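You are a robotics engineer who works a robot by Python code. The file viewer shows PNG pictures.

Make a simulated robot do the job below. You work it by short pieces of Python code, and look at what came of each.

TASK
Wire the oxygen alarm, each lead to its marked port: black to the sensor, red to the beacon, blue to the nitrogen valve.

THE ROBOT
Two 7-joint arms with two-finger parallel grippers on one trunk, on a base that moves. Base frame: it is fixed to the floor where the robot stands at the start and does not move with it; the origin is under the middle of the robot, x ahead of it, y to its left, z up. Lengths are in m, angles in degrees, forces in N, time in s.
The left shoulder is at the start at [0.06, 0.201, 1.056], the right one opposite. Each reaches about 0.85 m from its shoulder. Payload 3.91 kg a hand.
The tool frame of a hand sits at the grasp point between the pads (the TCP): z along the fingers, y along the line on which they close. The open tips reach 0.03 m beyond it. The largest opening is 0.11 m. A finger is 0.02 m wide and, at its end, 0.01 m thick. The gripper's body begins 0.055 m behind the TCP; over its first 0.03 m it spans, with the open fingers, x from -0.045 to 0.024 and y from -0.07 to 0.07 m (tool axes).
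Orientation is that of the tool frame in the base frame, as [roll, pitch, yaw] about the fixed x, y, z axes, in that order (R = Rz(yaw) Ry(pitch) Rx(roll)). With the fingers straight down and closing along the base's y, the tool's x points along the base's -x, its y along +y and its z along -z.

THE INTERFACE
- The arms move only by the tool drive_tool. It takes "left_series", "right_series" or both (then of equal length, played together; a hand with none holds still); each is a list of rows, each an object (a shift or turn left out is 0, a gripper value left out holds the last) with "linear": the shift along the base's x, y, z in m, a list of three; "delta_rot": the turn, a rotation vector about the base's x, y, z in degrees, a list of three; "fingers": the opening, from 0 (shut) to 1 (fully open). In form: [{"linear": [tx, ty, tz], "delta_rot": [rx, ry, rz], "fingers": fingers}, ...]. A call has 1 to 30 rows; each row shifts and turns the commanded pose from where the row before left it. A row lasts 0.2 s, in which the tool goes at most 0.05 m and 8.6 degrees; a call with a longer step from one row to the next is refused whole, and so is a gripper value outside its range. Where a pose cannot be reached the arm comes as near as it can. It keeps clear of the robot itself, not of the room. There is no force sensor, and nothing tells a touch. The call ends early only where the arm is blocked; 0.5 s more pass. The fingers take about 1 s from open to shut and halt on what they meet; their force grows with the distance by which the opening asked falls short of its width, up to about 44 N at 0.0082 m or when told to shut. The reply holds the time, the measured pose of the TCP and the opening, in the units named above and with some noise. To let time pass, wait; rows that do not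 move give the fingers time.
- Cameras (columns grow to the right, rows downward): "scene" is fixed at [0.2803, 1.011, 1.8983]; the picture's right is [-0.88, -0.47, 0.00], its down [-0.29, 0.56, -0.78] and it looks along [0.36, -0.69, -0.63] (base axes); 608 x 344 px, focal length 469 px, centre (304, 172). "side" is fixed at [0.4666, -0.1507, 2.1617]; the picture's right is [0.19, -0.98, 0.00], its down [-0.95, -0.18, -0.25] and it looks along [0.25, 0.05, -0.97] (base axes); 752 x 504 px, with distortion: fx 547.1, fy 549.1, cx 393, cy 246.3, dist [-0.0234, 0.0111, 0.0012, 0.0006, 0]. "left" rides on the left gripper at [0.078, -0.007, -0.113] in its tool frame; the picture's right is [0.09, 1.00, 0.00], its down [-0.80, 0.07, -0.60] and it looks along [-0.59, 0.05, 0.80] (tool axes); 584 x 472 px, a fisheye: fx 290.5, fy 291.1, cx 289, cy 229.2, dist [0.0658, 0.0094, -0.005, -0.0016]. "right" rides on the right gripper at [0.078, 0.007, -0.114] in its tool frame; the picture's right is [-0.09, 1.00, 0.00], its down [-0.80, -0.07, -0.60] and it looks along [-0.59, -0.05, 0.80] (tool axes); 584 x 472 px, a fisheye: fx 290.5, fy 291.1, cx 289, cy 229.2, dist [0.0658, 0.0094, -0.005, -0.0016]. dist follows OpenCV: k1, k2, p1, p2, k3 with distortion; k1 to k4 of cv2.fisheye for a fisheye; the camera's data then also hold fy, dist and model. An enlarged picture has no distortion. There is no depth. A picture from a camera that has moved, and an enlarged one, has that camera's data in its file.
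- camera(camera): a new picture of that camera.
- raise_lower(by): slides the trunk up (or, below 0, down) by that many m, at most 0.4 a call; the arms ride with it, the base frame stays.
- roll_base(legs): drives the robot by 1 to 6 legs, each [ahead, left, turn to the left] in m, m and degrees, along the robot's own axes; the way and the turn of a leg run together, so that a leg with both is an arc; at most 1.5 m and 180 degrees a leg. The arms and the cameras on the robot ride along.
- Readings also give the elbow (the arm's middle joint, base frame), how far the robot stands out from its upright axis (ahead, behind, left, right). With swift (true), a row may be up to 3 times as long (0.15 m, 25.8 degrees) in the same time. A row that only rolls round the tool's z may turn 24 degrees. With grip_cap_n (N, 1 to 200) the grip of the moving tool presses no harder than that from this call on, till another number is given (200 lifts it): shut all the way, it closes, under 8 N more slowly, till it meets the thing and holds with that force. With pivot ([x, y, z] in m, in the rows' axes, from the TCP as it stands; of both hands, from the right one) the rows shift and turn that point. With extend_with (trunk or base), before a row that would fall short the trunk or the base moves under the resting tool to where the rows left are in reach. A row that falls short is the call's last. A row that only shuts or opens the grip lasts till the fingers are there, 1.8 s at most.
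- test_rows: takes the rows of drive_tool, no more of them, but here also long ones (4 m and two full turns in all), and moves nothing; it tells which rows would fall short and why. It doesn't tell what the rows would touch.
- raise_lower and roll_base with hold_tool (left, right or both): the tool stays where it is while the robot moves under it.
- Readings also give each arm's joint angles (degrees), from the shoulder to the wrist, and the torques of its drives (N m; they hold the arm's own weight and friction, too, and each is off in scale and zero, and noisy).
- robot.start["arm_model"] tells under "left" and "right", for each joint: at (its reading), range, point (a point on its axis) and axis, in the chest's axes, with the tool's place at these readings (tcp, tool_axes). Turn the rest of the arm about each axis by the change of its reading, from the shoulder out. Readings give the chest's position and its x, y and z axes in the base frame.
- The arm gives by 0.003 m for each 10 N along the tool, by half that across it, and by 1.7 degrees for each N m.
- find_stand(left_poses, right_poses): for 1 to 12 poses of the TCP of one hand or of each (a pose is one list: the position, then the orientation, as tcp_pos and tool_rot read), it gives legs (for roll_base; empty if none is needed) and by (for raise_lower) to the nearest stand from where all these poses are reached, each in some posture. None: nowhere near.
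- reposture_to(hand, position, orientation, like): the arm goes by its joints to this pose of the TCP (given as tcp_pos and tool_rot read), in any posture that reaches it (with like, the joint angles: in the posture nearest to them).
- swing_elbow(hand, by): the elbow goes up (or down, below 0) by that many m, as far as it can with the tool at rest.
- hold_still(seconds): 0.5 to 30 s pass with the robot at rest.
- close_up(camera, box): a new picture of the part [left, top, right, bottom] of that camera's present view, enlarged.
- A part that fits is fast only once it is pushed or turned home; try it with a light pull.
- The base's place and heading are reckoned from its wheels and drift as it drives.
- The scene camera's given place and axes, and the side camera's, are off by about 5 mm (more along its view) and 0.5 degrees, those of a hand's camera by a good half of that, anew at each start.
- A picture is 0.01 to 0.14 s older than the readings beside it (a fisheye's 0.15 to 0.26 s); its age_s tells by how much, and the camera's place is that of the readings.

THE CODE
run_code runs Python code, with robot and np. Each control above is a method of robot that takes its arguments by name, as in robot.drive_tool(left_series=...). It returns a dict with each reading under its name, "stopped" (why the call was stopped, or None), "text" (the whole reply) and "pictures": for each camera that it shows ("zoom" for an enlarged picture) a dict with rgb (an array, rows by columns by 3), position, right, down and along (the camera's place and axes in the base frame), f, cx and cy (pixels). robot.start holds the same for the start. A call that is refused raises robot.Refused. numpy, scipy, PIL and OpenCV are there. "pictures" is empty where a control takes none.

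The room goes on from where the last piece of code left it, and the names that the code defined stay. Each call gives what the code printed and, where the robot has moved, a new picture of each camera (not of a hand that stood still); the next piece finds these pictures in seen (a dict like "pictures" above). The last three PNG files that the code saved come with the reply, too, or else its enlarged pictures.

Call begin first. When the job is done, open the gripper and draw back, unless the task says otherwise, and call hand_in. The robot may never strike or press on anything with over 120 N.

Request:
begin()

```text
The code runs in /workdir/runs/start0.
t: 0.0
left_tcp_pos: [0.3249, 0.3056, 1.2338]
left_tool_rot: [-179.9, -0.1, -180.0]
left_grip_width: 0.1099
left_joint angles: [1.9, -6.9, 7.9, 85.8, -19.5, 102.5, 2.0]
left_joint torques: [-1.97, -3.76, 2.25, -5.8, 0.0, -0.02, -0.02]
left_elbow: [0.0167, 0.312, 1.3727]
right_tcp_pos: [0.308, -0.029, 1.2433]
right_tool_rot: [-180.0, -0.1, -179.9]
right_grip_width: 0.1102
right_joint angles: [-54.5, 12.7, -5.3, 81.1, -12.0, 101.4, 48.4]
right_joint torques: [-1.85, -5.67, 1.59, -6.98, -0.04, 0.02, 0.04]
right_elbow: [0.1038, -0.2601, 1.3841]
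trunk travel left (down, up): [-0.5, 0.09]
robot x, y, heading: [0.0008, -0.0024, -0.1]
stands out: [0.37, 0.287, 0.377, 0.334]
chest position: [0.001, -0.0001, 1.0562]
chest axes: [[1.0, 0.0, -0.0009], [0.0, 1.0, -0.0005], [0.0009, 0.0005, 1.0]]
at 0 s; pictures: scene, right, left, side
```

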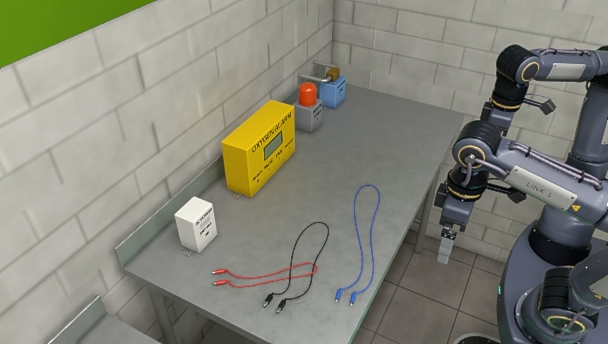

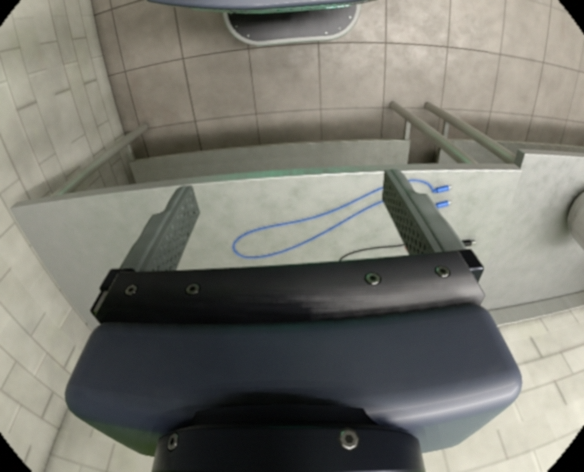

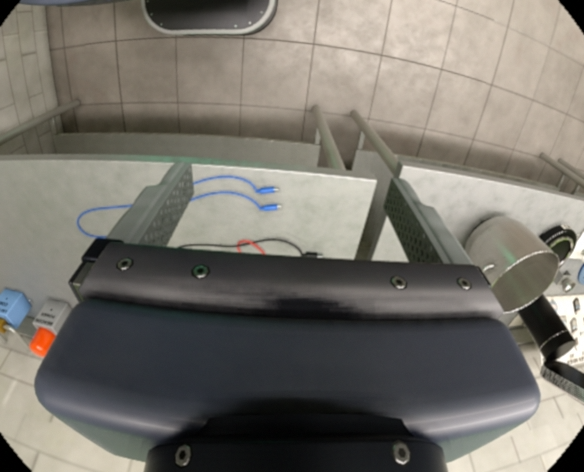

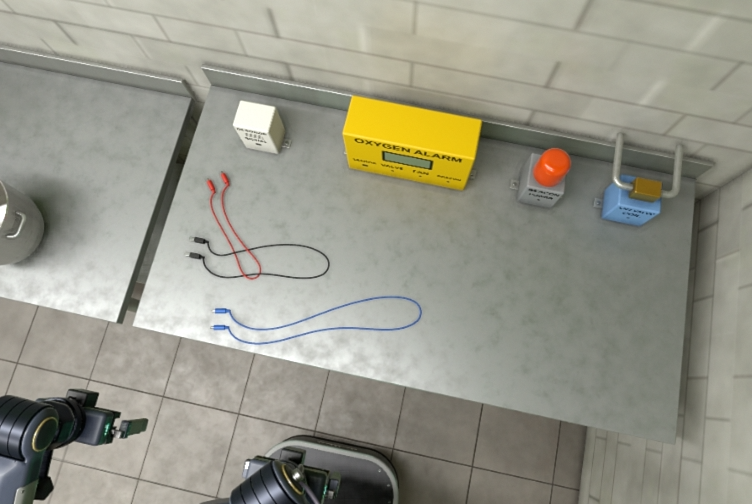

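```python
import numpy as np, json
from PIL import Image
print(robot.start.keys())
print(robot.start['arm_model'])
for k,v in robot.start['pictures'].items():
    print(k,{a:b for a,b in v.items() if a!='rgb'})
def zoom(cam,box,name=None):
    r=robot.close_up(camera=cam,box=box)
    p=r['pictures']['zoom']
    if name: Image.fromarray(p['rgb']).save(name)
    return p
z1=zoom('side',[335,90,490,200],'z1.png')
z2=zoom('side',[500,120,700,240],'z2.png')
z3=zoom('side',[170,90,320,200],'z3.png')
print({a:b for a,b in z1.items() if a!='rgb'}, z1['rgb'].shape)
```

```text
dict_keys(['stopped', 'text', 't', 'left_tcp_pos', 'left_tool_rot', 'left_grip_width', 'left_joint angles', 'left_joint torques', 'left_elbow', 'right_tcp_pos', 'right_tool_rot', 'right_grip_width', 'right_joint angles', 'right_joint torques', 'right_elbow', 'trunk travel left (down, up)', 'robot x, y, heading', 'stands out', 'chest position', 'chest axes', 'pictures', 'arm_model'])
{'left': {'at': [1.85, -6.92, 7.91, 85.77, -19.47, 102.53, 1.97], 'range': [[-129.0, 129.0], [-84.0, 118.0], [-147.0, 147.0], [2.0, 152.0], [-164.0, 164.0], [-115.0, 115.0], [-172.0, 172.0]], 'point': [[0.0592, 0.1457, -0.1508], [0.059, 0.2008, 0.0004], [0.0467, 0.2349, 0.0951], [0.0181, 0.3145, 0.3161], [0.1154, 0.3111, 0.3378], [0.3224, 0.304, 0.384], [0.3225, 0.304, 0.314]], 'axis': [[-0.0009, 0.3424, 0.9396], [-0.032, 0.9391, -0.3422], [0.1212, -0.3362, -0.934], [0.1049, 0.94, -0.3248], [-0.9754, 0.0336, -0.2178], [0.0343, 0.9994, 0.0006], [-0.0009, -0.0006, 1.0]], 'slides': [False, False, False, False, False, False, False], 'tcp': [0.3226, 0.3041, 0.179], 'tool_axes': [[-1.0, 0.0, -0.0009], [0.0, 1.0, 0.0006], [0.0009, 0.0006, -1.0]]}, 'right': {'at': [-54.49, 12.69, -5.28, 81.13, -12.03, 101.4, 48.37], 'range': [[-129.0,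 129.0], [-84.0, 118.0], [-147.0, 147.0], [2.0, 152.0], [-164.0, 164.0], [-115.0, 115.0], [-172.0, 172.0]], 'point': [[0.0592, -0.1467, -0.151], [0.059, -0.202, 0.0002], [0.0719, -0.2189, 0.0993], [0.1019, -0.2585, 0.3307], [0.1669, -0.1853, 0.3505], [0.305, -0.0299, 0.3926], [0.305, -0.0298, 0.3226]], 'axis': [[0.0009, 0.3434, -0.9392], [-0.8142, 0.5455, 0.1987], [0.1267, -0.1671, 0.9778], [-0.7586, 0.6187, 0.204], [0.651, 0.7327, 0.1986], [-0.7475, 0.6642, -0.0002], [0.0008, 0.0006, -1.0]], 'slides': [False, False, False, False, False, False, False], 'tcp': [0.3051, -0.0297, 0.1876], 'tool_axes': [[-1.0, -0.0001, -0.0008], [-0.0001, 1.0, 0.0006], [0.0008, 0.0006, -1.0]]}}
scene {'position': array([0.2803, 1.011 , 1.8983]), 'right': array([-0.8832, -0.469 ,  0.    ]), 'down': array([-0.295 ,  0.5555, -0.7775]), 'along': array([ 0.3646, -0.6866, -0.6289]), 'f': 468.8, 'cx': 304.0, 'cy': 172.0, 'age_s': 0.103}
right {'position': array([ 0.229 , -0.0216,  1.3565]), 'right': array([ 0.087 ,  0.9962, -0.001 ]), 'down': array([ 0.8023, -0.0695,  0.5929]), 'along': array([ 0.5906, -0.0523, -0.8053]), 'f': 290.5, 'cx': 289.0, 'cy': 229.2, 'fy': 291.1, 'dist': array([ 0.0658,  0.0094, -0.005 , -0.0016]), 'model': 'fisheye', 'age_s': 0.178}
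left {'position': array([0.247 , 0.2991, 1.3471]), 'right': array([-0.0884,  0.9961,  0.001 ]), 'down': array([0.8015, 0.0706, 0.5938]), 'along': array([ 0.5914,  0.0533, -0.8046]), 'f': 290.5, 'cx': 289.0, 'cy': 229.2, 'fy': 291.1, 'dist': array([ 0.0658,  0.0094, -0.005 , -0.0016]), 'model': 'fisheye', 'age_s': 0.202}
side {'position': array([ 0.4666, -0.1507,  2.1617]), 'right': array([ 0.1906, -0.9817,  0.    ]), 'down': array([-0.9501, -0.1844, -0.2515]), 'along': array([ 0.2469,  0.0479, -0.9679]), 'f': 547.1, 'cx': 393.0, 'cy': 246.3, 'fy': 549.1, 'dist': array([-0.0234,  0.0111,  0.0012,  0.0006,  0.    ]), 'model': 'radial', 'age_s': 0.118}
{'position': array([ 0.4666, -0.1507,  2.1617]), 'right': array([ 0.1906, -0.9817,  0.    ]), 'down': array([-0.9501, -0.1844, -0.2515]), 'along': array([ 0.2469,  0.0479, -0.9679]), 'f': 2501.8, 'cx': 286.6, 'cy': 714.5, 'age_s': 0.118} (503, 752, 3)
at 0 s; pictures: z1.png, z2.png, z3.png
```

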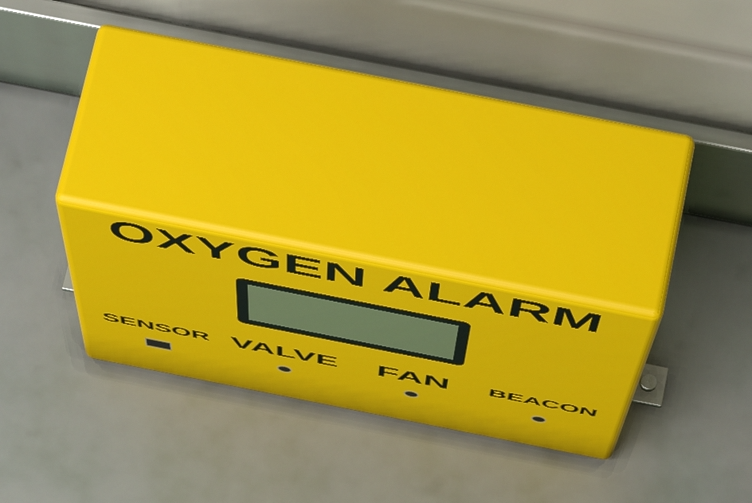

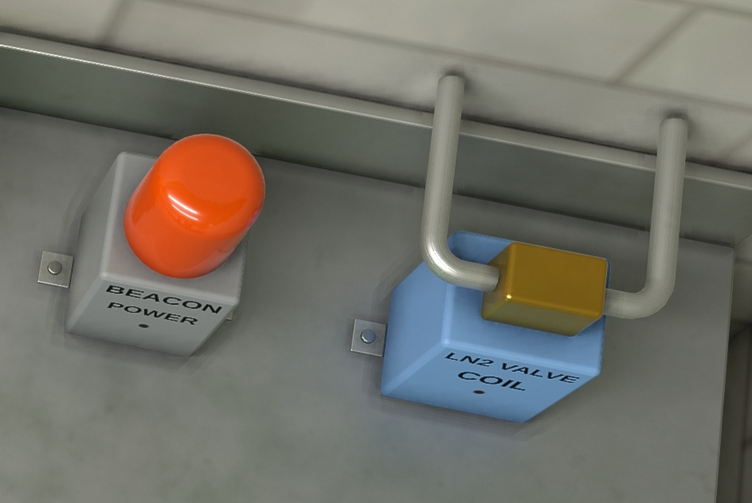

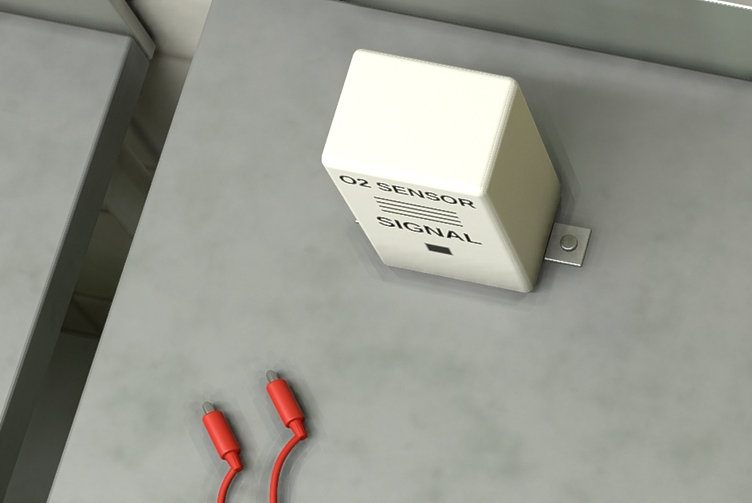

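```python
z4=zoom('side',[175,220,250,275],'z1.png')
z5=zoom('side',[190,295,260,345],'z2.png')
z6=zoom('scene',[190,250,370,330],'z3.png')
```

```text
at 0 s; pictures: z1.png, z2.png, z3.png
```

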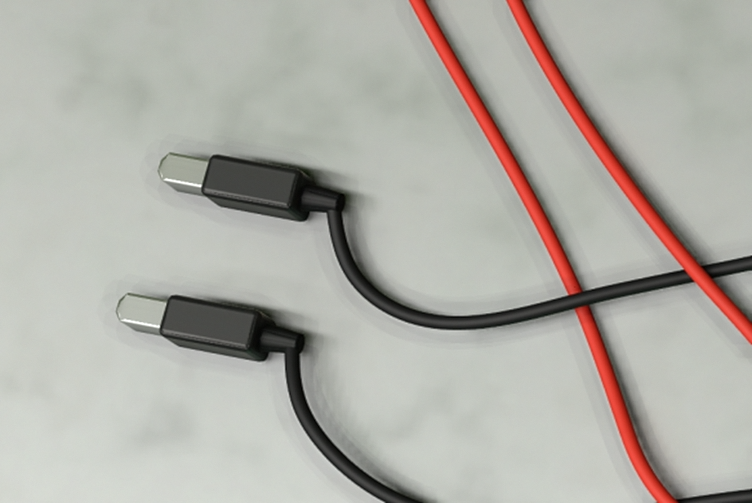

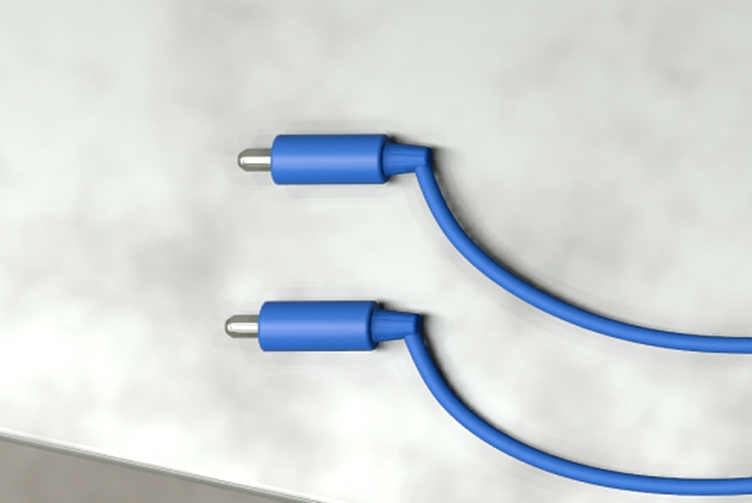

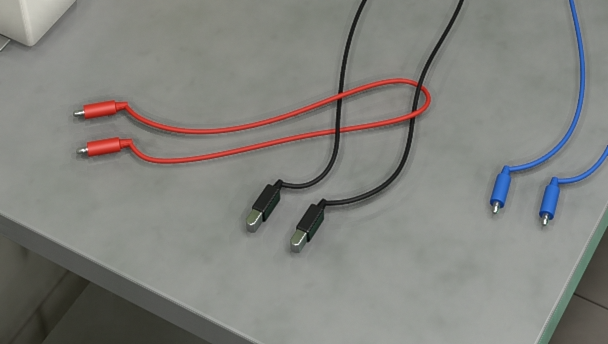

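```python
z7=zoom('scene',[215,95,335,205],'z1.png')
z8=zoom('scene',[285,55,365,140],'z2.png')
z9=zoom('scene',[160,185,245,265],'z3.png')
```

```text
at 0 s; pictures: z1.png, z2.png, z3.png
```

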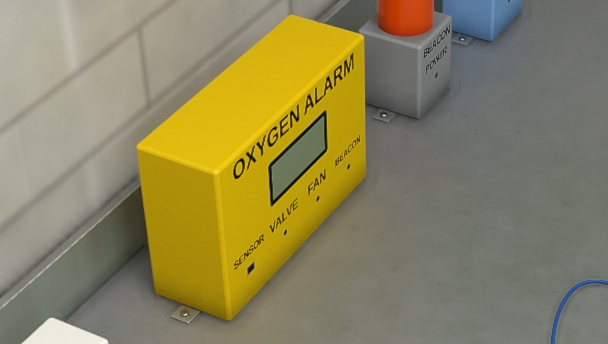

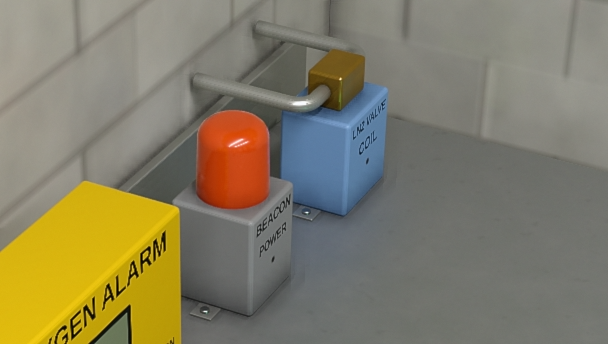

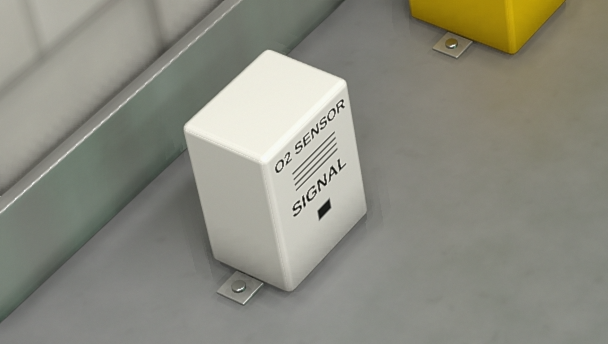

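```python
import cv2
from scipy.spatial.transform import Rotation as Rot
def ray(p,uv):
    u,v=uv
    fx=p['f']; fy=p.get('fy',fx)
    if p.get('model')=='fisheye':
        K=np.array([[fx,0,p['cx']],[0,fy,p['cy']],[0,0,1]])
        x,y=(u-p['cx'])/fx,(v-p['cy'])/fy
        td=np.hypot(x,y); t=td; k=p['dist']
        for _ in range(20):
            f=t*(1+k[0]*t**2+k[1]*t**4+k[2]*t**6+k[3]*t**8)-td
            df=1+3*k[0]*t**2+5*k[1]*t**4+7*k[2]*t**6+9*k[3]*t**8
            t-=f/df
        d=np.array([x/max(td,1e-12)*np.sin(t),y/max(td,1e-12)*np.sin(t),np.cos(t)])
    elif p.get('model')=='radial':
        K=np.array([[fx,0,p['cx']],[0,fy,p['cy']],[0,0,1]])
        q=cv2.undistortPoints(np.array([[[u,v]]],float),K,np.array(p['dist'],float))[0,0]
        d=np.array([q[0],q[1],1])
    else:
        d=np.array([(u-p['cx'])/fx,(v-p['cy'])/fy,1])
    w=d[0]*np.array(p['right'])+d[1]*np.array(p['down'])+d[2]*np.array(p['along'])
    return np.array(p['position'],float),w/np.linalg.norm(w)
def proj(p,X):
    d=np.array(X,float)-p['position']
    c=np.array([d@p['right'],d@p['down'],d@p['along']])
    fx=p['f']; fy=p.get('fy',fx)
    if p.get('model')=='fisheye':
        r=np.hypot(c[0],c[1]); t=np.arctan2(r,c[2]); k=p['dist']
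        td=t*(1+k[0]*t**2+k[1]*t**4+k[2]*t**6+k[3]*t**8)
        return np.array([p['cx']+fx*td*c[0]/max(r,1e-12),p['cy']+fy*td*c[1]/max(r,1e-12)])
    x,y=c[0]/c[2],c[1]/c[2]
    if p.get('model')=='radial':
        k1,k2,p1,p2,k3=p['dist']; r2=x*x+y*y
        s=1+k1*r2+k2*r2*r2+k3*r2**3
        x,y=x*s+2*p1*x*y+p2*(r2+2*x*x), y*s+p1*(r2+2*y*y)+2*p2*x*y
    return np.array([p['cx']+fx*x,p['cy']+fy*y])
def tri(*obs):
    A=np.zeros((3,3));b=np.zeros(3);R=[]
    for p,uv in obs:
        o,d=ray(p,uv);M=np.eye(3)-np.outer(d,d);A+=M;b+=M@o;R.append((o,M))
    X=np.linalg.solve(A,b)
    return X,[round(float(np.linalg.norm(M@(X-o))),4) for o,M in R]
def onz(p,uv,z):
    o,d=ray(p,uv);return o+d*(z-o[2])/d[2]
def onx(p,uv,x):
    o,d=ray(p,uv);return o+d*(x-o[0])/d[0]
np.set_printoptions(precision=4,suppress=True,linewidth=160)
zs1=zoom('side',[335,90,490,200]);zs2=zoom('side',[500,120,700,240]);zs3=zoom('side',[170,90,320,200])
P={}
for n,o in dict(aS=[(zs1,(158,344)),(z7,(251,269))],aV=[(zs1,(284.5,369.5)),(z7,(285.5,232.5))],aF=[(zs1,(411,394.5)),(z7,(318,199))],aB=[(zs1,(538.5,419.5)),(z7,(348.5,167.5))],
  beac=[(zs2,(143.5,326)),(z8,(273,259.5))],valve=[(zs2,(478.5,392)),(z8,(367.5,160.5))],sens=[(zs3,(438,248.5)),(z9,(324.5,209))],
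  a_bl=[(zs1,(88,357)),(z7,(229,320))],a_tl=[(zs1,(57,199)),(z7,(217,172))],a_tr=[(zs1,(660,318)),(z7,(363,37))],
  red1=[(zs3,(271,372)),(z6,(74,114))],red2=[(zs3,(205,403)),(z6,(78,153))],
  red1b=[(zs3,(302,435)),(z6,(127,105))],red2b=[(zs3,(238,467)),(z6,(131,143))],
  blk1=[(z4,(160,167)),(z6,(251,231))],blk2=[(z4,(117,307)),(z6,(295,251))],
  blk1b=[(z4,(342,202)),(z6,(279,183))],blk2b=[(z4,(303,342)),(z6,(323,202))],
  blu1=[(z5,(238,160)),(z6,(494,214))],blu2=[(z5,(225,326)),(z6,(544,226))],
  blu1b=[(z5,(431,157)),(z6,(507,167))],blu2b=[(z5,(420,324)),(z6,(555,178))],
  bolt=[(zs3,(568,243)),(z9,(238,286))]).items():
    P[n],e=tri(*o);print(n,P[n],e)
```

```text
aS [0.9823 0.021  0.8867] [0.0018, 0.0018]
aV [ 0.9814 -0.0497  0.8869] [0.0012, 0.0012]
aF [ 0.9807 -0.12    0.8862] [0.001, 0.001]
aB [ 0.9804 -0.1906  0.885 ] [0.0007, 0.0007]
beac [ 0.978  -0.4173  0.8845] [0.0005, 0.0005]
valve [ 0.9755 -0.639   0.8844] [0.0015, 0.0015]
sens [0.9852 0.2971 0.8888] [0.0028, 0.0028]
a_bl [0.9848 0.064  0.8458] [0.0008, 0.0008]
a_tl [0.9837 0.0636 1.0429] [0.002, 0.002]
a_tr [ 0.9824 -0.2348  1.0374] [0.0001, 0.0001]
red1 [0.9097 0.3848 0.8488] [0.0032, 0.0032]
red2 [0.8835 0.4158 0.8491] [0.0041, 0.0041]
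red1b [0.8757 0.357  0.85  ] [0.0035, 0.0035]
red2b [0.8506 0.3874 0.8492] [0.0036, 0.0036]
blk1 [0.7194 0.4153 0.8525] [0.0049, 0.0049]
blk2 [0.6796 0.4154 0.8534] [0.0047, 0.0047]
blk1b [0.7218 0.3655 0.8508] [0.0028, 0.0028]
blk2b [0.6819 0.365  0.8511] [0.0029, 0.0029]
blu1 [0.5577 0.3125 0.8517] [0.0028, 0.0028]
blu2 [0.5189 0.3046 0.8521] [0.003, 0.003]
blu1b [0.5672 0.2673 0.8522] [0.0027, 0.0027]
blu2b [0.5286 0.2594 0.8526] [0.0025, 0.0025]
bolt [1.0864 0.2807 0.7295] [0.0132, 0.0132]
at 0 s; pictures: 011_zoom.png, 012_zoom.png, 013_zoom.png
```

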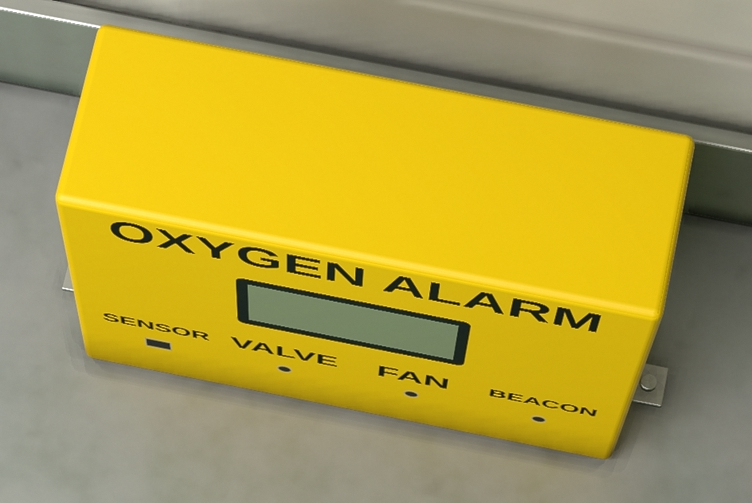

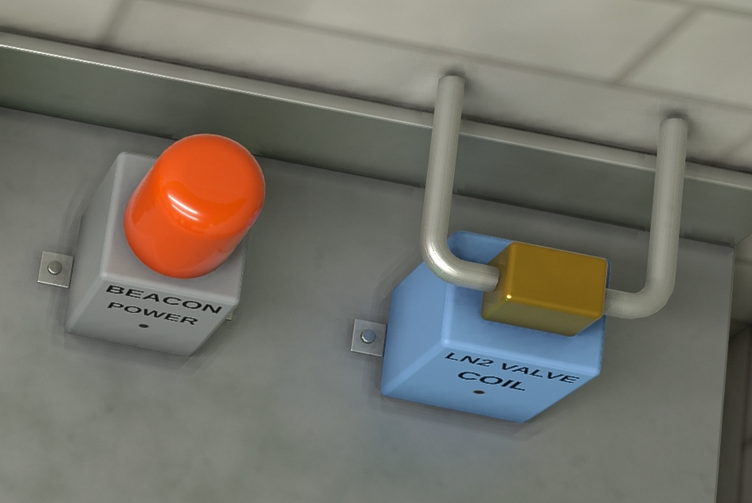

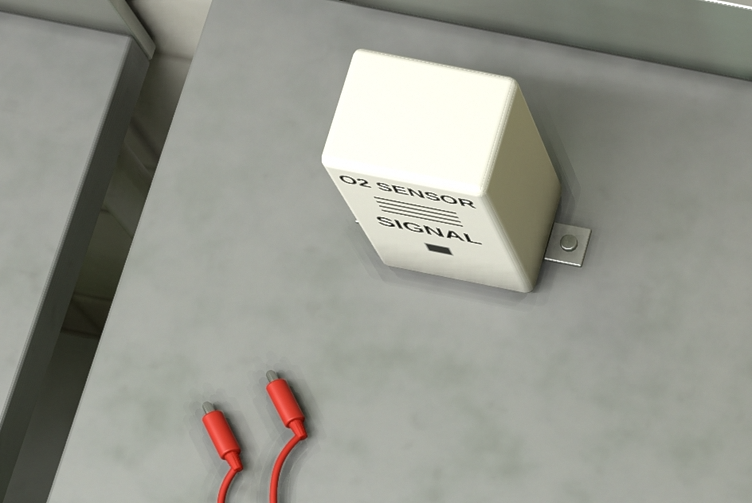

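```python
S=robot.start['pictures']['side']
for n,uv in dict(fl=(134,326),fr=(675,443),br=(695,178),bl=(208,88),l2=(118,322),loopblue=(421,312),loopblk=(329,264),loopred=(255,279)).items():
    print(n,onz(S,uv,0.845))
for uv in [(300,437),(395,470),(340,438)]:
    print('base',onz(S,uv,0.25))
print('wall',onz(S,(586,430),0),onz(S,(582,500),0))
za=zoom('side',[215,235,285,290],'z1.png')
zb=zoom('scene',[275,250,335,290],'z2.png')
zc=zoom('side',[200,400,460,504],'z3.png')
print(robot.find_stand(left_poses=[[0.95,0.3,0.91,180,-30,180],[0.95,0.02,0.91,180,-30,180]]))
print(Rot.from_euler('xyz',[180,-30,180],degrees=True).as_matrix())
```

```text
fl [0.4899 0.4895 0.845 ]
fr [ 0.4712 -0.8067  0.845 ]
br [ 1.1303 -0.8172  0.845 ]
bl [1.14   0.4897 0.845 ]
l2 [0.4916 0.5307 0.845 ]
loopblue [ 0.6553 -0.1829  0.845 ]
loopblk [0.7283 0.0609 0.845 ]
loopred [0.657  0.2311 0.845 ]
base [0.256 0.123 0.25 ]
base [ 0.2161 -0.2058  0.25  ]
base [ 0.2785 -0.008   0.25  ]
wall [ 0.4576 -0.8932  0.    ] [ 0.2119 -0.9047  0.    ]
{'stopped': None, 'text': 'legs: [[0.3, 0.075, 0.0], [0.0, 0.0, -60.0]]\nby: -0.1', 'legs': [[0.3, 0.075, 0.0], [0.0, 0.0, -60.0]], 'by': -0.1, 'pictures': {}}
[[-0.866  0.    -0.5  ]
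 [ 0.     1.     0.   ]
 [ 0.5    0.    -0.866]]
at 0 s; pictures: scene, side, z1.png, z2.png, z3.png
```

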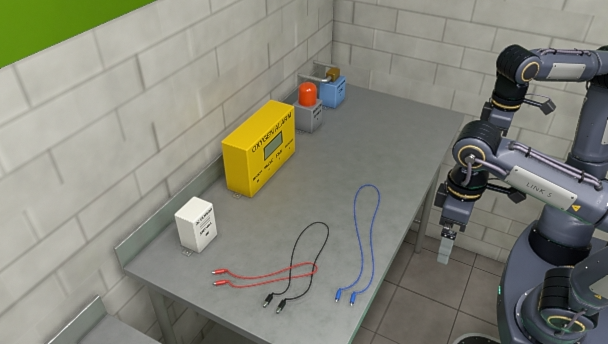

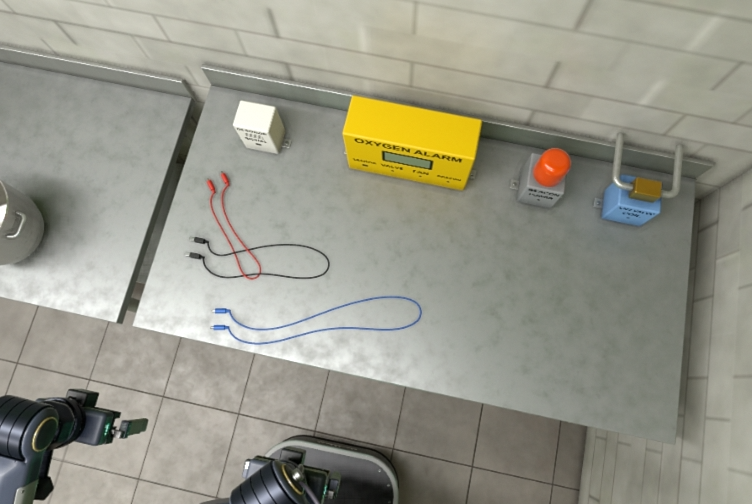

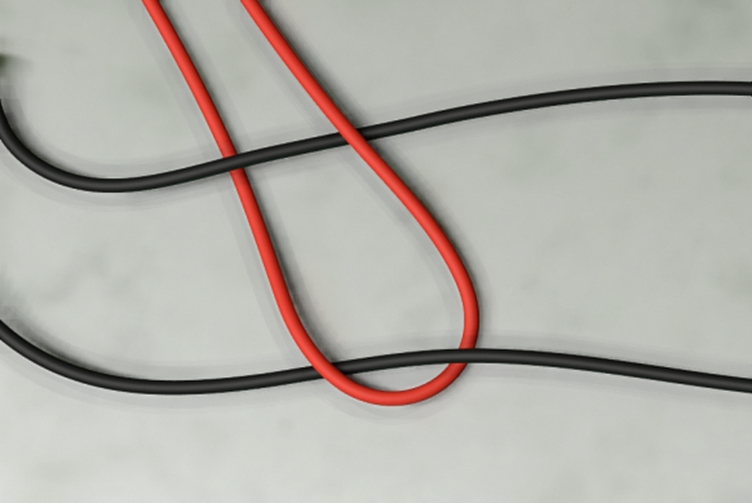

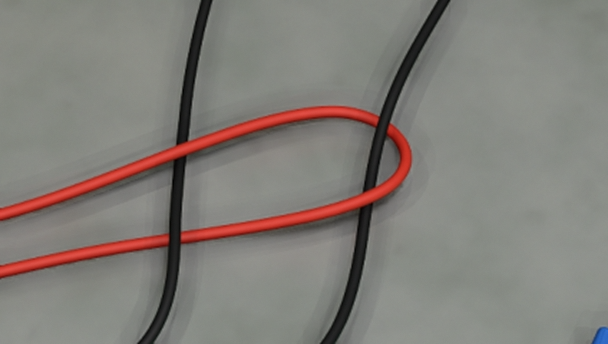

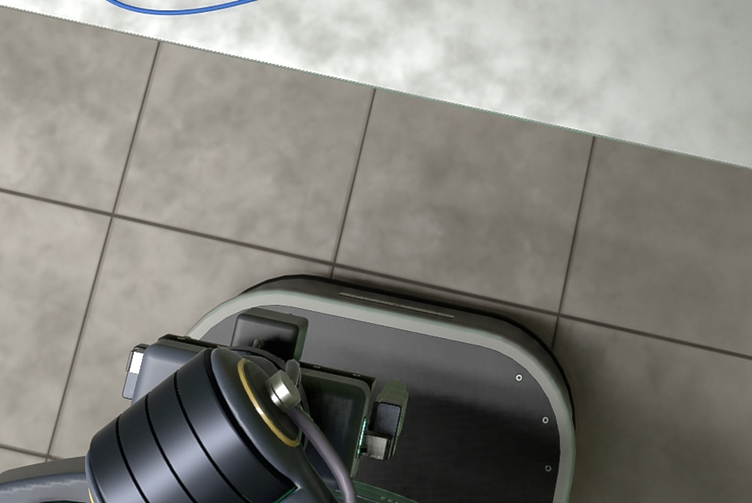

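```python
import time
t0=time.time()
rs=[robot.hold_still(seconds=0.5) for _ in range(6)]
print(time.time()-t0)
for r in rs: print(r['left_tcp_pos'],r['left_tool_rot'],r['left_grip_width'],r['left_joint torques'],r['robot x, y, heading'])
print(rs[-1]['text'])
t0=time.time()
r=robot.camera(camera='left');print(r.keys(),r['text']);print({a:b for a,b in r['pictures']['left'].items() if a!='rgb'})
r=robot.close_up(camera='left',box=[110,140,230,250]);print(r.keys(),r['text']);print({a:b for a,b in r['pictures']['zoom'].items() if a!='rgb'})
print(time.time()-t0)
```

```text
2.0796971321105957
[0.3252, 0.3058, 1.2341] [-179.8, -0.1, -180.0] 0.1099 [-1.94, -3.9, 2.36, -5.63, 0.03, 0.0, 0.01] [0.0008, -0.0024, -0.1]
[0.3252, 0.3058, 1.2341] [-179.8, -0.1, -180.0] 0.1099 [-1.85, -3.97, 2.12, -5.74, 0.0, 0.01, 0.01] [0.0008, -0.0024, -0.1]
[0.3252, 0.3058, 1.2342] [-179.8, -0.1, -180.0] 0.1099 [-2.05, -4.01, 2.07, -5.82, 0.0, -0.02, 0.04] [0.0008, -0.0024, -0.1]
[0.3252, 0.3058, 1.2341] [-179.8, -0.1, -180.0] 0.1099 [-1.83, -3.89, 2.03, -5.81, 0.01, 0.0, 0.0] [0.0008, -0.0024, -0.1]
[0.3252, 0.3058, 1.2341] [-179.8, -0.1, -180.0] 0.1099 [-1.84, -3.88, 2.03, -5.74, 0.0, -0.05, 0.0] [0.0008, -0.0024, -0.1]
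[0.3252, 0.3058, 1.2341] [-179.8, -0.1, -180.0] 0.1099 [-1.97, -3.58, 1.97, -5.72, 0.02, -0.01, 0.03] [0.0008, -0.0024, -0.1]
t: 3.1
left_tcp_pos: [0.3252, 0.3058, 1.2341]
left_tool_rot: [-179.8, -0.1, -180.0]
left_grip_width: 0.1099
left_joint angles: [1.9, -6.8, 7.9, 85.6, -19.5, 102.6, 1.9]
left_joint torques: [-1.97, -3.58, 1.97, -5.72, 0.02, -0.01, 0.03]
left_elbow: [0.0191, 0.3136, 1.3709]
right_tcp_pos: [0.3082, -0.0288, 1.2428]
right_tool_rot: [-179.9, -0.1, -179.9]
right_grip_width: 0.1102
right_joint angles: [-54.5, 12.8, -5.3, 81.1, -12.0, 101.4, 48.3]
right_joint torques: [-1.8, -5.86, 1.71, -6.96, -0.03, 0.03, 0.03]
right_elbow: [0.103, -0.2586, 1.3889]
trunk travel left (down, up): [-0.5, 0.09]
robot x, y, heading: [0.0008, -0.0024, -0.1]
stands out: [0.37, 0.287, 0.377, 0.334]
chest position: [0.001, -0.0001, 1.0562]
chest axes: [[1.0, 0.0, -0.0009], [0.0, 1.0, -0.0006], [0.0009, 0.0006, 1.0]]
dict_keys(['stopped', 'text', 'taken', 'pictures']) taken
{'position': array([0.2473, 0.2994, 1.3475]), 'right': array([-0.0884,  0.9961,  0.0005]), 'down': array([0.8021, 0.0709, 0.593 ]), 'along': array([ 0.5907,  0.0529, -0.8052]), 'f': 290.5, 'cx': 289.0, 'cy': 229.2, 'fy': 291.1, 'dist': array([ 0.0658,  0.0094, -0.005 , -0.0016]), 'model': 'fisheye', 'age_s': 0.216}
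dict_keys(['stopped', 'text', '4.02 times; it has an f, cx and cy of its own', 'pictures']) 4.02 times; it has an f, cx and cy of its own
{'position': array([0.2473, 0.2994, 1.3475]), 'right': array([-0.0884,  0.9961,  0.0005]), 'down': array([0.8021, 0.0709, 0.593 ]), 'along': array([ 0.5907,  0.0529, -0.8052]), 'f': 1167.1, 'cx': 823.7, 'cy': 450.3, 'age_s': 0.216}
3.1671791076660156
at 3 s; pictures: scene, side, 026_zoom.png
```

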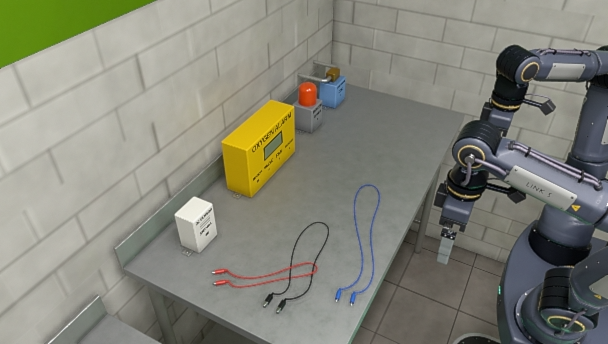

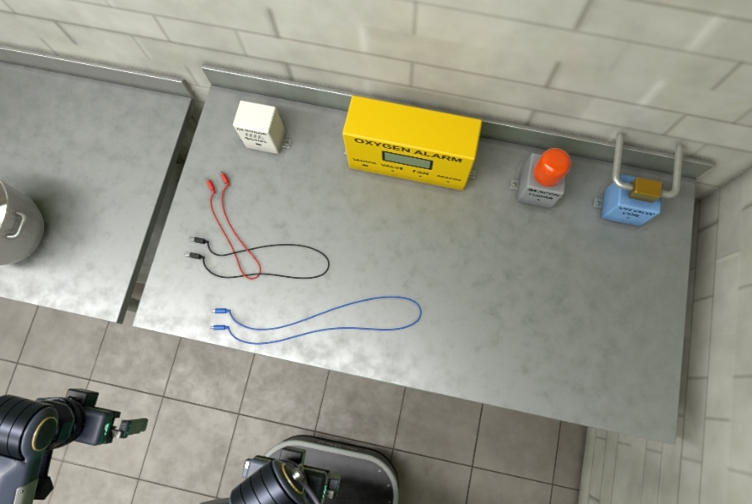

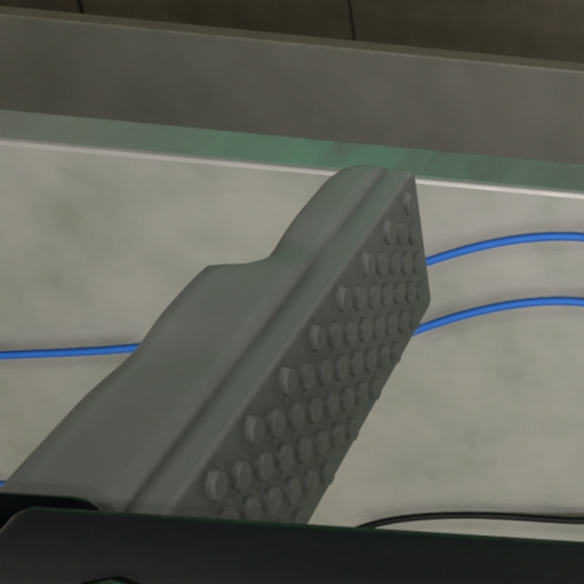

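```python
ST={'r':rs[-1]}
def upd(r):
    if 'left_tcp_pos' in r: ST['r']=r
    if r.get('stopped'): print('STOPPED:',r['stopped'])
    return r
def pose(h):
    r=ST['r'];return np.array(r[h+'_tcp_pos']),Rot.from_euler('xyz',r[h+'_tool_rot'],degrees=True).as_matrix()
def RT(yaw,tilt,roll=0):
    # fingers lean by tilt toward heading yaw; roll about the heading axis
    return (Rot.from_euler('z',yaw,degrees=True)*Rot.from_euler('x',roll,degrees=True)*Rot.from_euler('xyz',[180,tilt,180],degrees=True)).as_matrix()
def eul(R): return Rot.from_matrix(R).as_euler('xyz',degrees=True)
def rows_to(p0,R0,p,R,step=0.03,rstep=6,fingers=None,nmin=1):
    d=np.array(p)-p0; rv=Rot.from_matrix(R@R0.T).as_rotvec(degrees=True)
    n=int(max(nmin,np.ceil(np.linalg.norm(d)/step),np.ceil(np.linalg.norm(rv)/rstep)))
    rows=[{'linear':(d/n).tolist(),'delta_rot':(rv/n).tolist()} for _ in range(n)]
    if fingers is not None:
        for x in rows: x['fingers']=fingers
    return rows
def drive(h,rows,**k):
    for i in range(0,len(rows),30):
        r=upd(robot.drive_tool(**{h+'_series':rows[i:i+30]},**k))
        if r.get('stopped'): print(r['text']);break
    return r
def move(h,p,R=None,step=0.03,rstep=6,fingers=None,**k):
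    p0,R0=pose(h)
    if R is None: R=R0
    r=drive(h,rows_to(p0,R0,p,R,step,rstep,fingers),**k)
    p1,R1=pose(h)
    e=np.array(p)-p1; er=np.linalg.norm(Rot.from_matrix(R@R1.T).as_rotvec(degrees=True))
    if np.linalg.norm(e)>0.002 or er>0.7: print('  move err',e,round(er,2))
    return r
def test(h,p,R):
    p0,R0=pose(h)
    return robot.test_rows(**{h+'_series':rows_to(p0,R0,p,R,0.1,20)})['text']
def state(hs=('left','right')):
    r=ST['r']
    for h in hs: print(h,r[h+'_tcp_pos'],r[h+'_tool_rot'],'w',r[h+'_grip_width'],'q',r[h+'_joint angles'],'el',r[h+'_elbow'])
    print('base',r['robot x, y, heading'],'chest',r['chest position'],'out',r['stands out'],'t',r['t'])
r=move('right',[0.30,-0.25,1.24],RT(0,0));print(r['text']);print(r['pictures'].keys())
r=upd(robot.roll_base(legs=[[0.0,0.10,0],[0.16,0,0]]));state()
```

```text
t: 5.4
left_tcp_pos: [0.3251, 0.305, 1.2348]
left_tool_rot: [-179.9, -0.1, -180.0]
left_grip_width: 0.1099
left_joint angles: [1.9, -6.8, 7.9, 85.6, -19.5, 102.6, 1.9]
left_joint torques: [-1.92, -3.89, 2.07, -5.66, 0.01, -0.02, 0.0]
left_elbow: [0.0191, 0.3136, 1.3709]
right_tcp_pos: [0.2996, -0.2499, 1.2402]
right_tool_rot: [-180.0, -0.1, -179.9]
right_grip_width: 0.1102
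right_joint angles: [-40.2, -9.4, -16.2, 90.0, -21.8, 106.6, 19.5]
right_joint torques: [-1.17, 0.2, 2.95, -6.58, -0.06, 0.02, 0.08]
right_elbow: [0.0177, -0.3508, 1.3571]
right joints allow a turn about the tool's z of: [150.0, -210.0]
trunk travel left (down, up): [-0.5, 0.09]
robot x, y, heading: [0.0008, -0.0024, -0.1]
stands out: [0.37, 0.287, 0.376, 0.424]
chest position: [0.0003, -0.001, 1.0554]
chest axes: [[1.0, 0.0, -0.0007], [0.0, 1.0, 0.0], [0.0007, 0.0, 1.0]]
dict_keys([])
left [0.485, 0.4019, 1.2332] [-179.9, -0.2, 179.8] w 0.1099 q [1.9, -6.8, 7.9, 85.7, -19.5, 102.6, 2.0] el [0.1792, 0.4129, 1.3694]
right [0.4583, -0.1536, 1.2403] [-180.0, -0.2, 180.0] w 0.1102 q [-40.2, -9.5, -16.2, 89.9, -21.8, 106.7, 19.5] el [0.1754, -0.2494, 1.3578]
base [0.1611, 0.0949, -0.3] chest [0.1598, 0.0988, 1.0563] out [0.371, 0.287, 0.376, 0.424] t 7.9
at 8 s; pictures: scene, right, left, side
```

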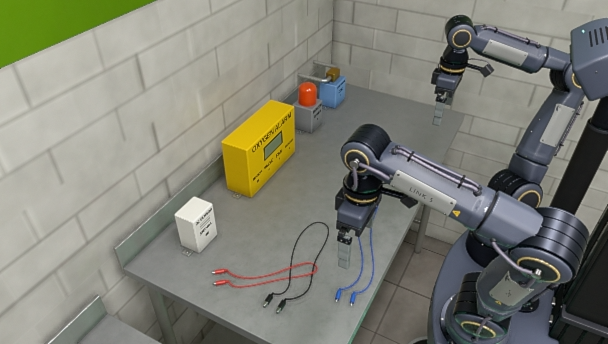

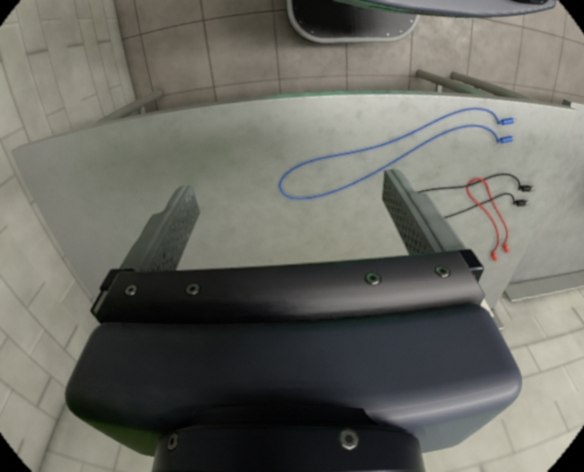

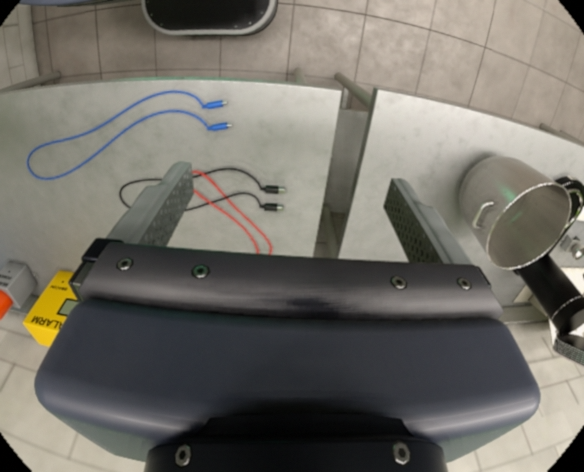

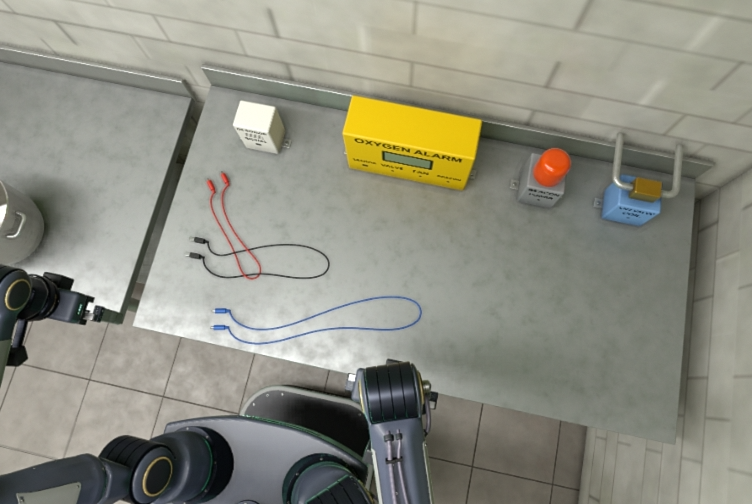

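```python
r=upd(robot.roll_base(legs=[[0.02,0,0]]));state()
for nm,p,R in [('sens',[0.945,0.297,0.905],RT(0,35)),('view',[0.85,0.297,0.95],RT(0,45)),('redB',[0.878,0.36,0.877],RT(39,35)),('blk1',[0.72,0.375,0.877],RT(92,35)),('blu',[0.56,0.275,0.877],RT(102,35)),('aS',[0.945,0.021,0.905],RT(0,35))]:
    print(nm,test('left',p,R))
for nm,p,R in [('aS',[0.945,0.021,0.905],RT(0,35)),('aB',[0.945,-0.19,0.905],RT(0,35)),('blk1',[0.72,0.375,0.877],RT(92,35))]:
    print('R',nm,test('right',p,R))
```

```text
left [0.5094, 0.4009, 1.2325] [-180.0, -0.3, 179.7] w 0.1099 q [1.9, -6.8, 7.9, 85.7, -19.4, 102.6, 2.0] el [0.2015, 0.4148, 1.3717]
right [0.482, -0.1535, 1.2399] [-179.9, -0.3, 179.8] w 0.1102 q [-40.2, -9.5, -16.2, 89.9, -21.8, 106.7, 19.5] el [0.198, -0.2531, 1.3553]
base [0.1853, 0.0951, -0.3] chest [0.1847, 0.0969, 1.0561] out [0.374, 0.287, 0.376, 0.424] t 8.6
sens every row is in reach
view every row is in reach
redB every row is in reach
blk1 every row is in reach
blu every row is in reach
aS every row is in reach
R aS every row is in reach
R aB every row is in reach
R blk1 every row is in reach
at 9 s; pictures: scene, right, left, side
```

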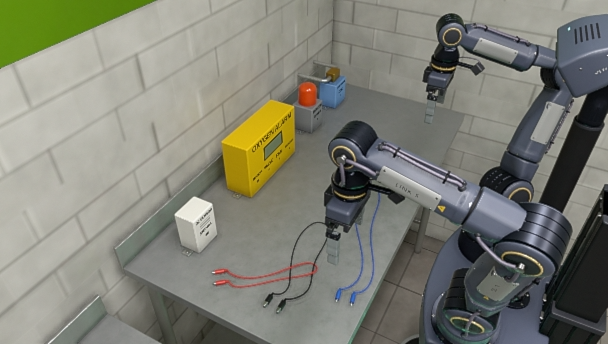

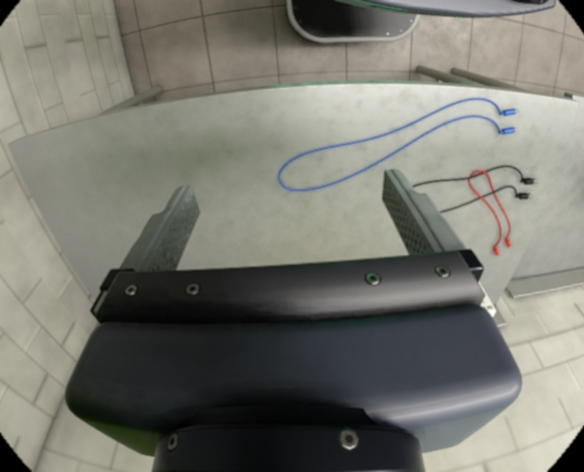

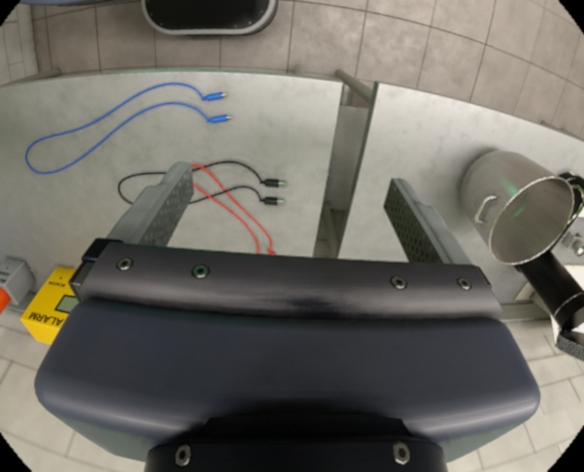

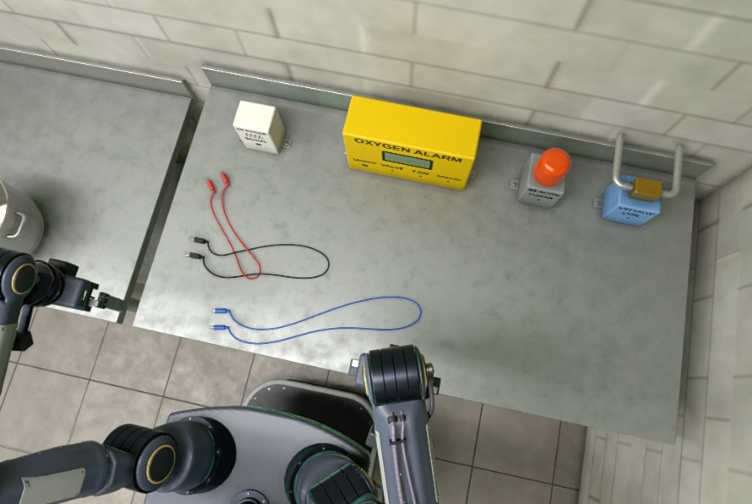

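```python
def flip(p):
    q=dict(p);H,W=p['rgb'].shape[:2]
    q['rgb']=np.ascontiguousarray(p['rgb'][::-1,::-1]);q['right']=-p['right'];q['down']=-p['down'];q['cx']=W-1-p['cx'];q['cy']=H-1-p['cy']
    return q
FIX={k:robot.start['pictures'][k] for k in ('scene','side')}
MOUNT={}
for h in ('left','right'):
    p=robot.camera(camera=h)['pictures'][h];t,R=pose(h)
    MOUNT[h]=(R.T@(p['position']-t),R.T@np.array([p['right'],p['down'],p['along']]).T,{k:v for k,v in p.items() if k!='rgb'})
    print(h,MOUNT[h][0],MOUNT[h][1].T)
def camnow(c):
    if c in FIX: return FIX[c]
    t,R=pose(c);m,A,p=MOUNT[c];q=dict(p);q['position']=t+R@m;B=R@A;q['right'],q['down'],q['along']=B.T
    return q
def look(c,X,half=40,name=None,fl=True):
    p=camnow(c);u,v=proj(p,X)
    W,H={'scene':(608,344),'side':(752,504)}.get(c,(584,472))
    hx=half;hy=half if c not in FIX else half*H/W
    u=min(max(u,hx),W-hx);v=min(max(v,hy),H-hy)
    z=robot.close_up(camera=c,box=[int(u-hx),int(v-hy),int(u+hx),int(v+hy)])['pictures']['zoom']
    z=dict(z);z['cam']=c
    if c not in FIX:
        z['tcp']=pose(c)
        if fl: z=flip(z);z['flipped']=True
    if name: Image.fromarray(z['rgb']).save(name)
    return z
move('left',[0.72,0.30,1.08],RT(0,30))
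move('left',[0.88,0.297,0.94],RT(0,45));state(['left'])
v1=look('left',P['sens'],45,'z1.png')
v2=look('left',P['red1'],55,'z2.png')
print(proj(v1,P['sens']),{a:b for a,b in v1.items() if a!='rgb'})
```

```text
left [ 0.0783 -0.0057 -0.113 ] [[ 0.0893  0.996   0.0001]
 [-0.8013  0.0719 -0.5937]
 [-0.5915  0.053   0.8047]]
right [ 0.0775  0.0072 -0.114 ] [[-0.0879  0.9961 -0.0008]
 [-0.8016 -0.0711 -0.5938]
 [-0.5915 -0.0516  0.8046]]
  move err [ 0.0036  0.002  -0.0003] 0.1
left [0.8797, 0.2978, 0.9401] [-179.8, 44.9, 180.0] w 0.1099 q [-8.6, 48.6, -12.1, 81.2, -57.1, 9.7, 49.5] el [0.4919, 0.3391, 1.2807]
base [0.185, 0.0951, -0.3] chest [0.1797, 0.0977, 1.0568] out [0.728, 0.287, 0.299, 0.425] t 13.7
[289.0109 289.2565] {'position': array([0.743 , 0.2924, 0.9655]), 'right': array([ 0.0613, -0.996 ,  0.0651]), 'down': array([-0.1454, -0.0734, -0.9867]), 'along': array([ 0.9874,  0.051 , -0.1494]), 'f': 1823.1, 'cx': 251.7, 'cy': -2.0, 'age_s': 0.224, 'cam': 'left', 'tcp': (array([0.8797, 0.2978, 0.9401]), array([[-0.7083,  0.0025,  0.7059],
       [ 0.    ,  1.    , -0.0035],
       [-0.7059, -0.0025, -0.7083]])), 'flipped': True}
at 14 s; pictures: scene, right, left, side, z1.png, z2.png
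```

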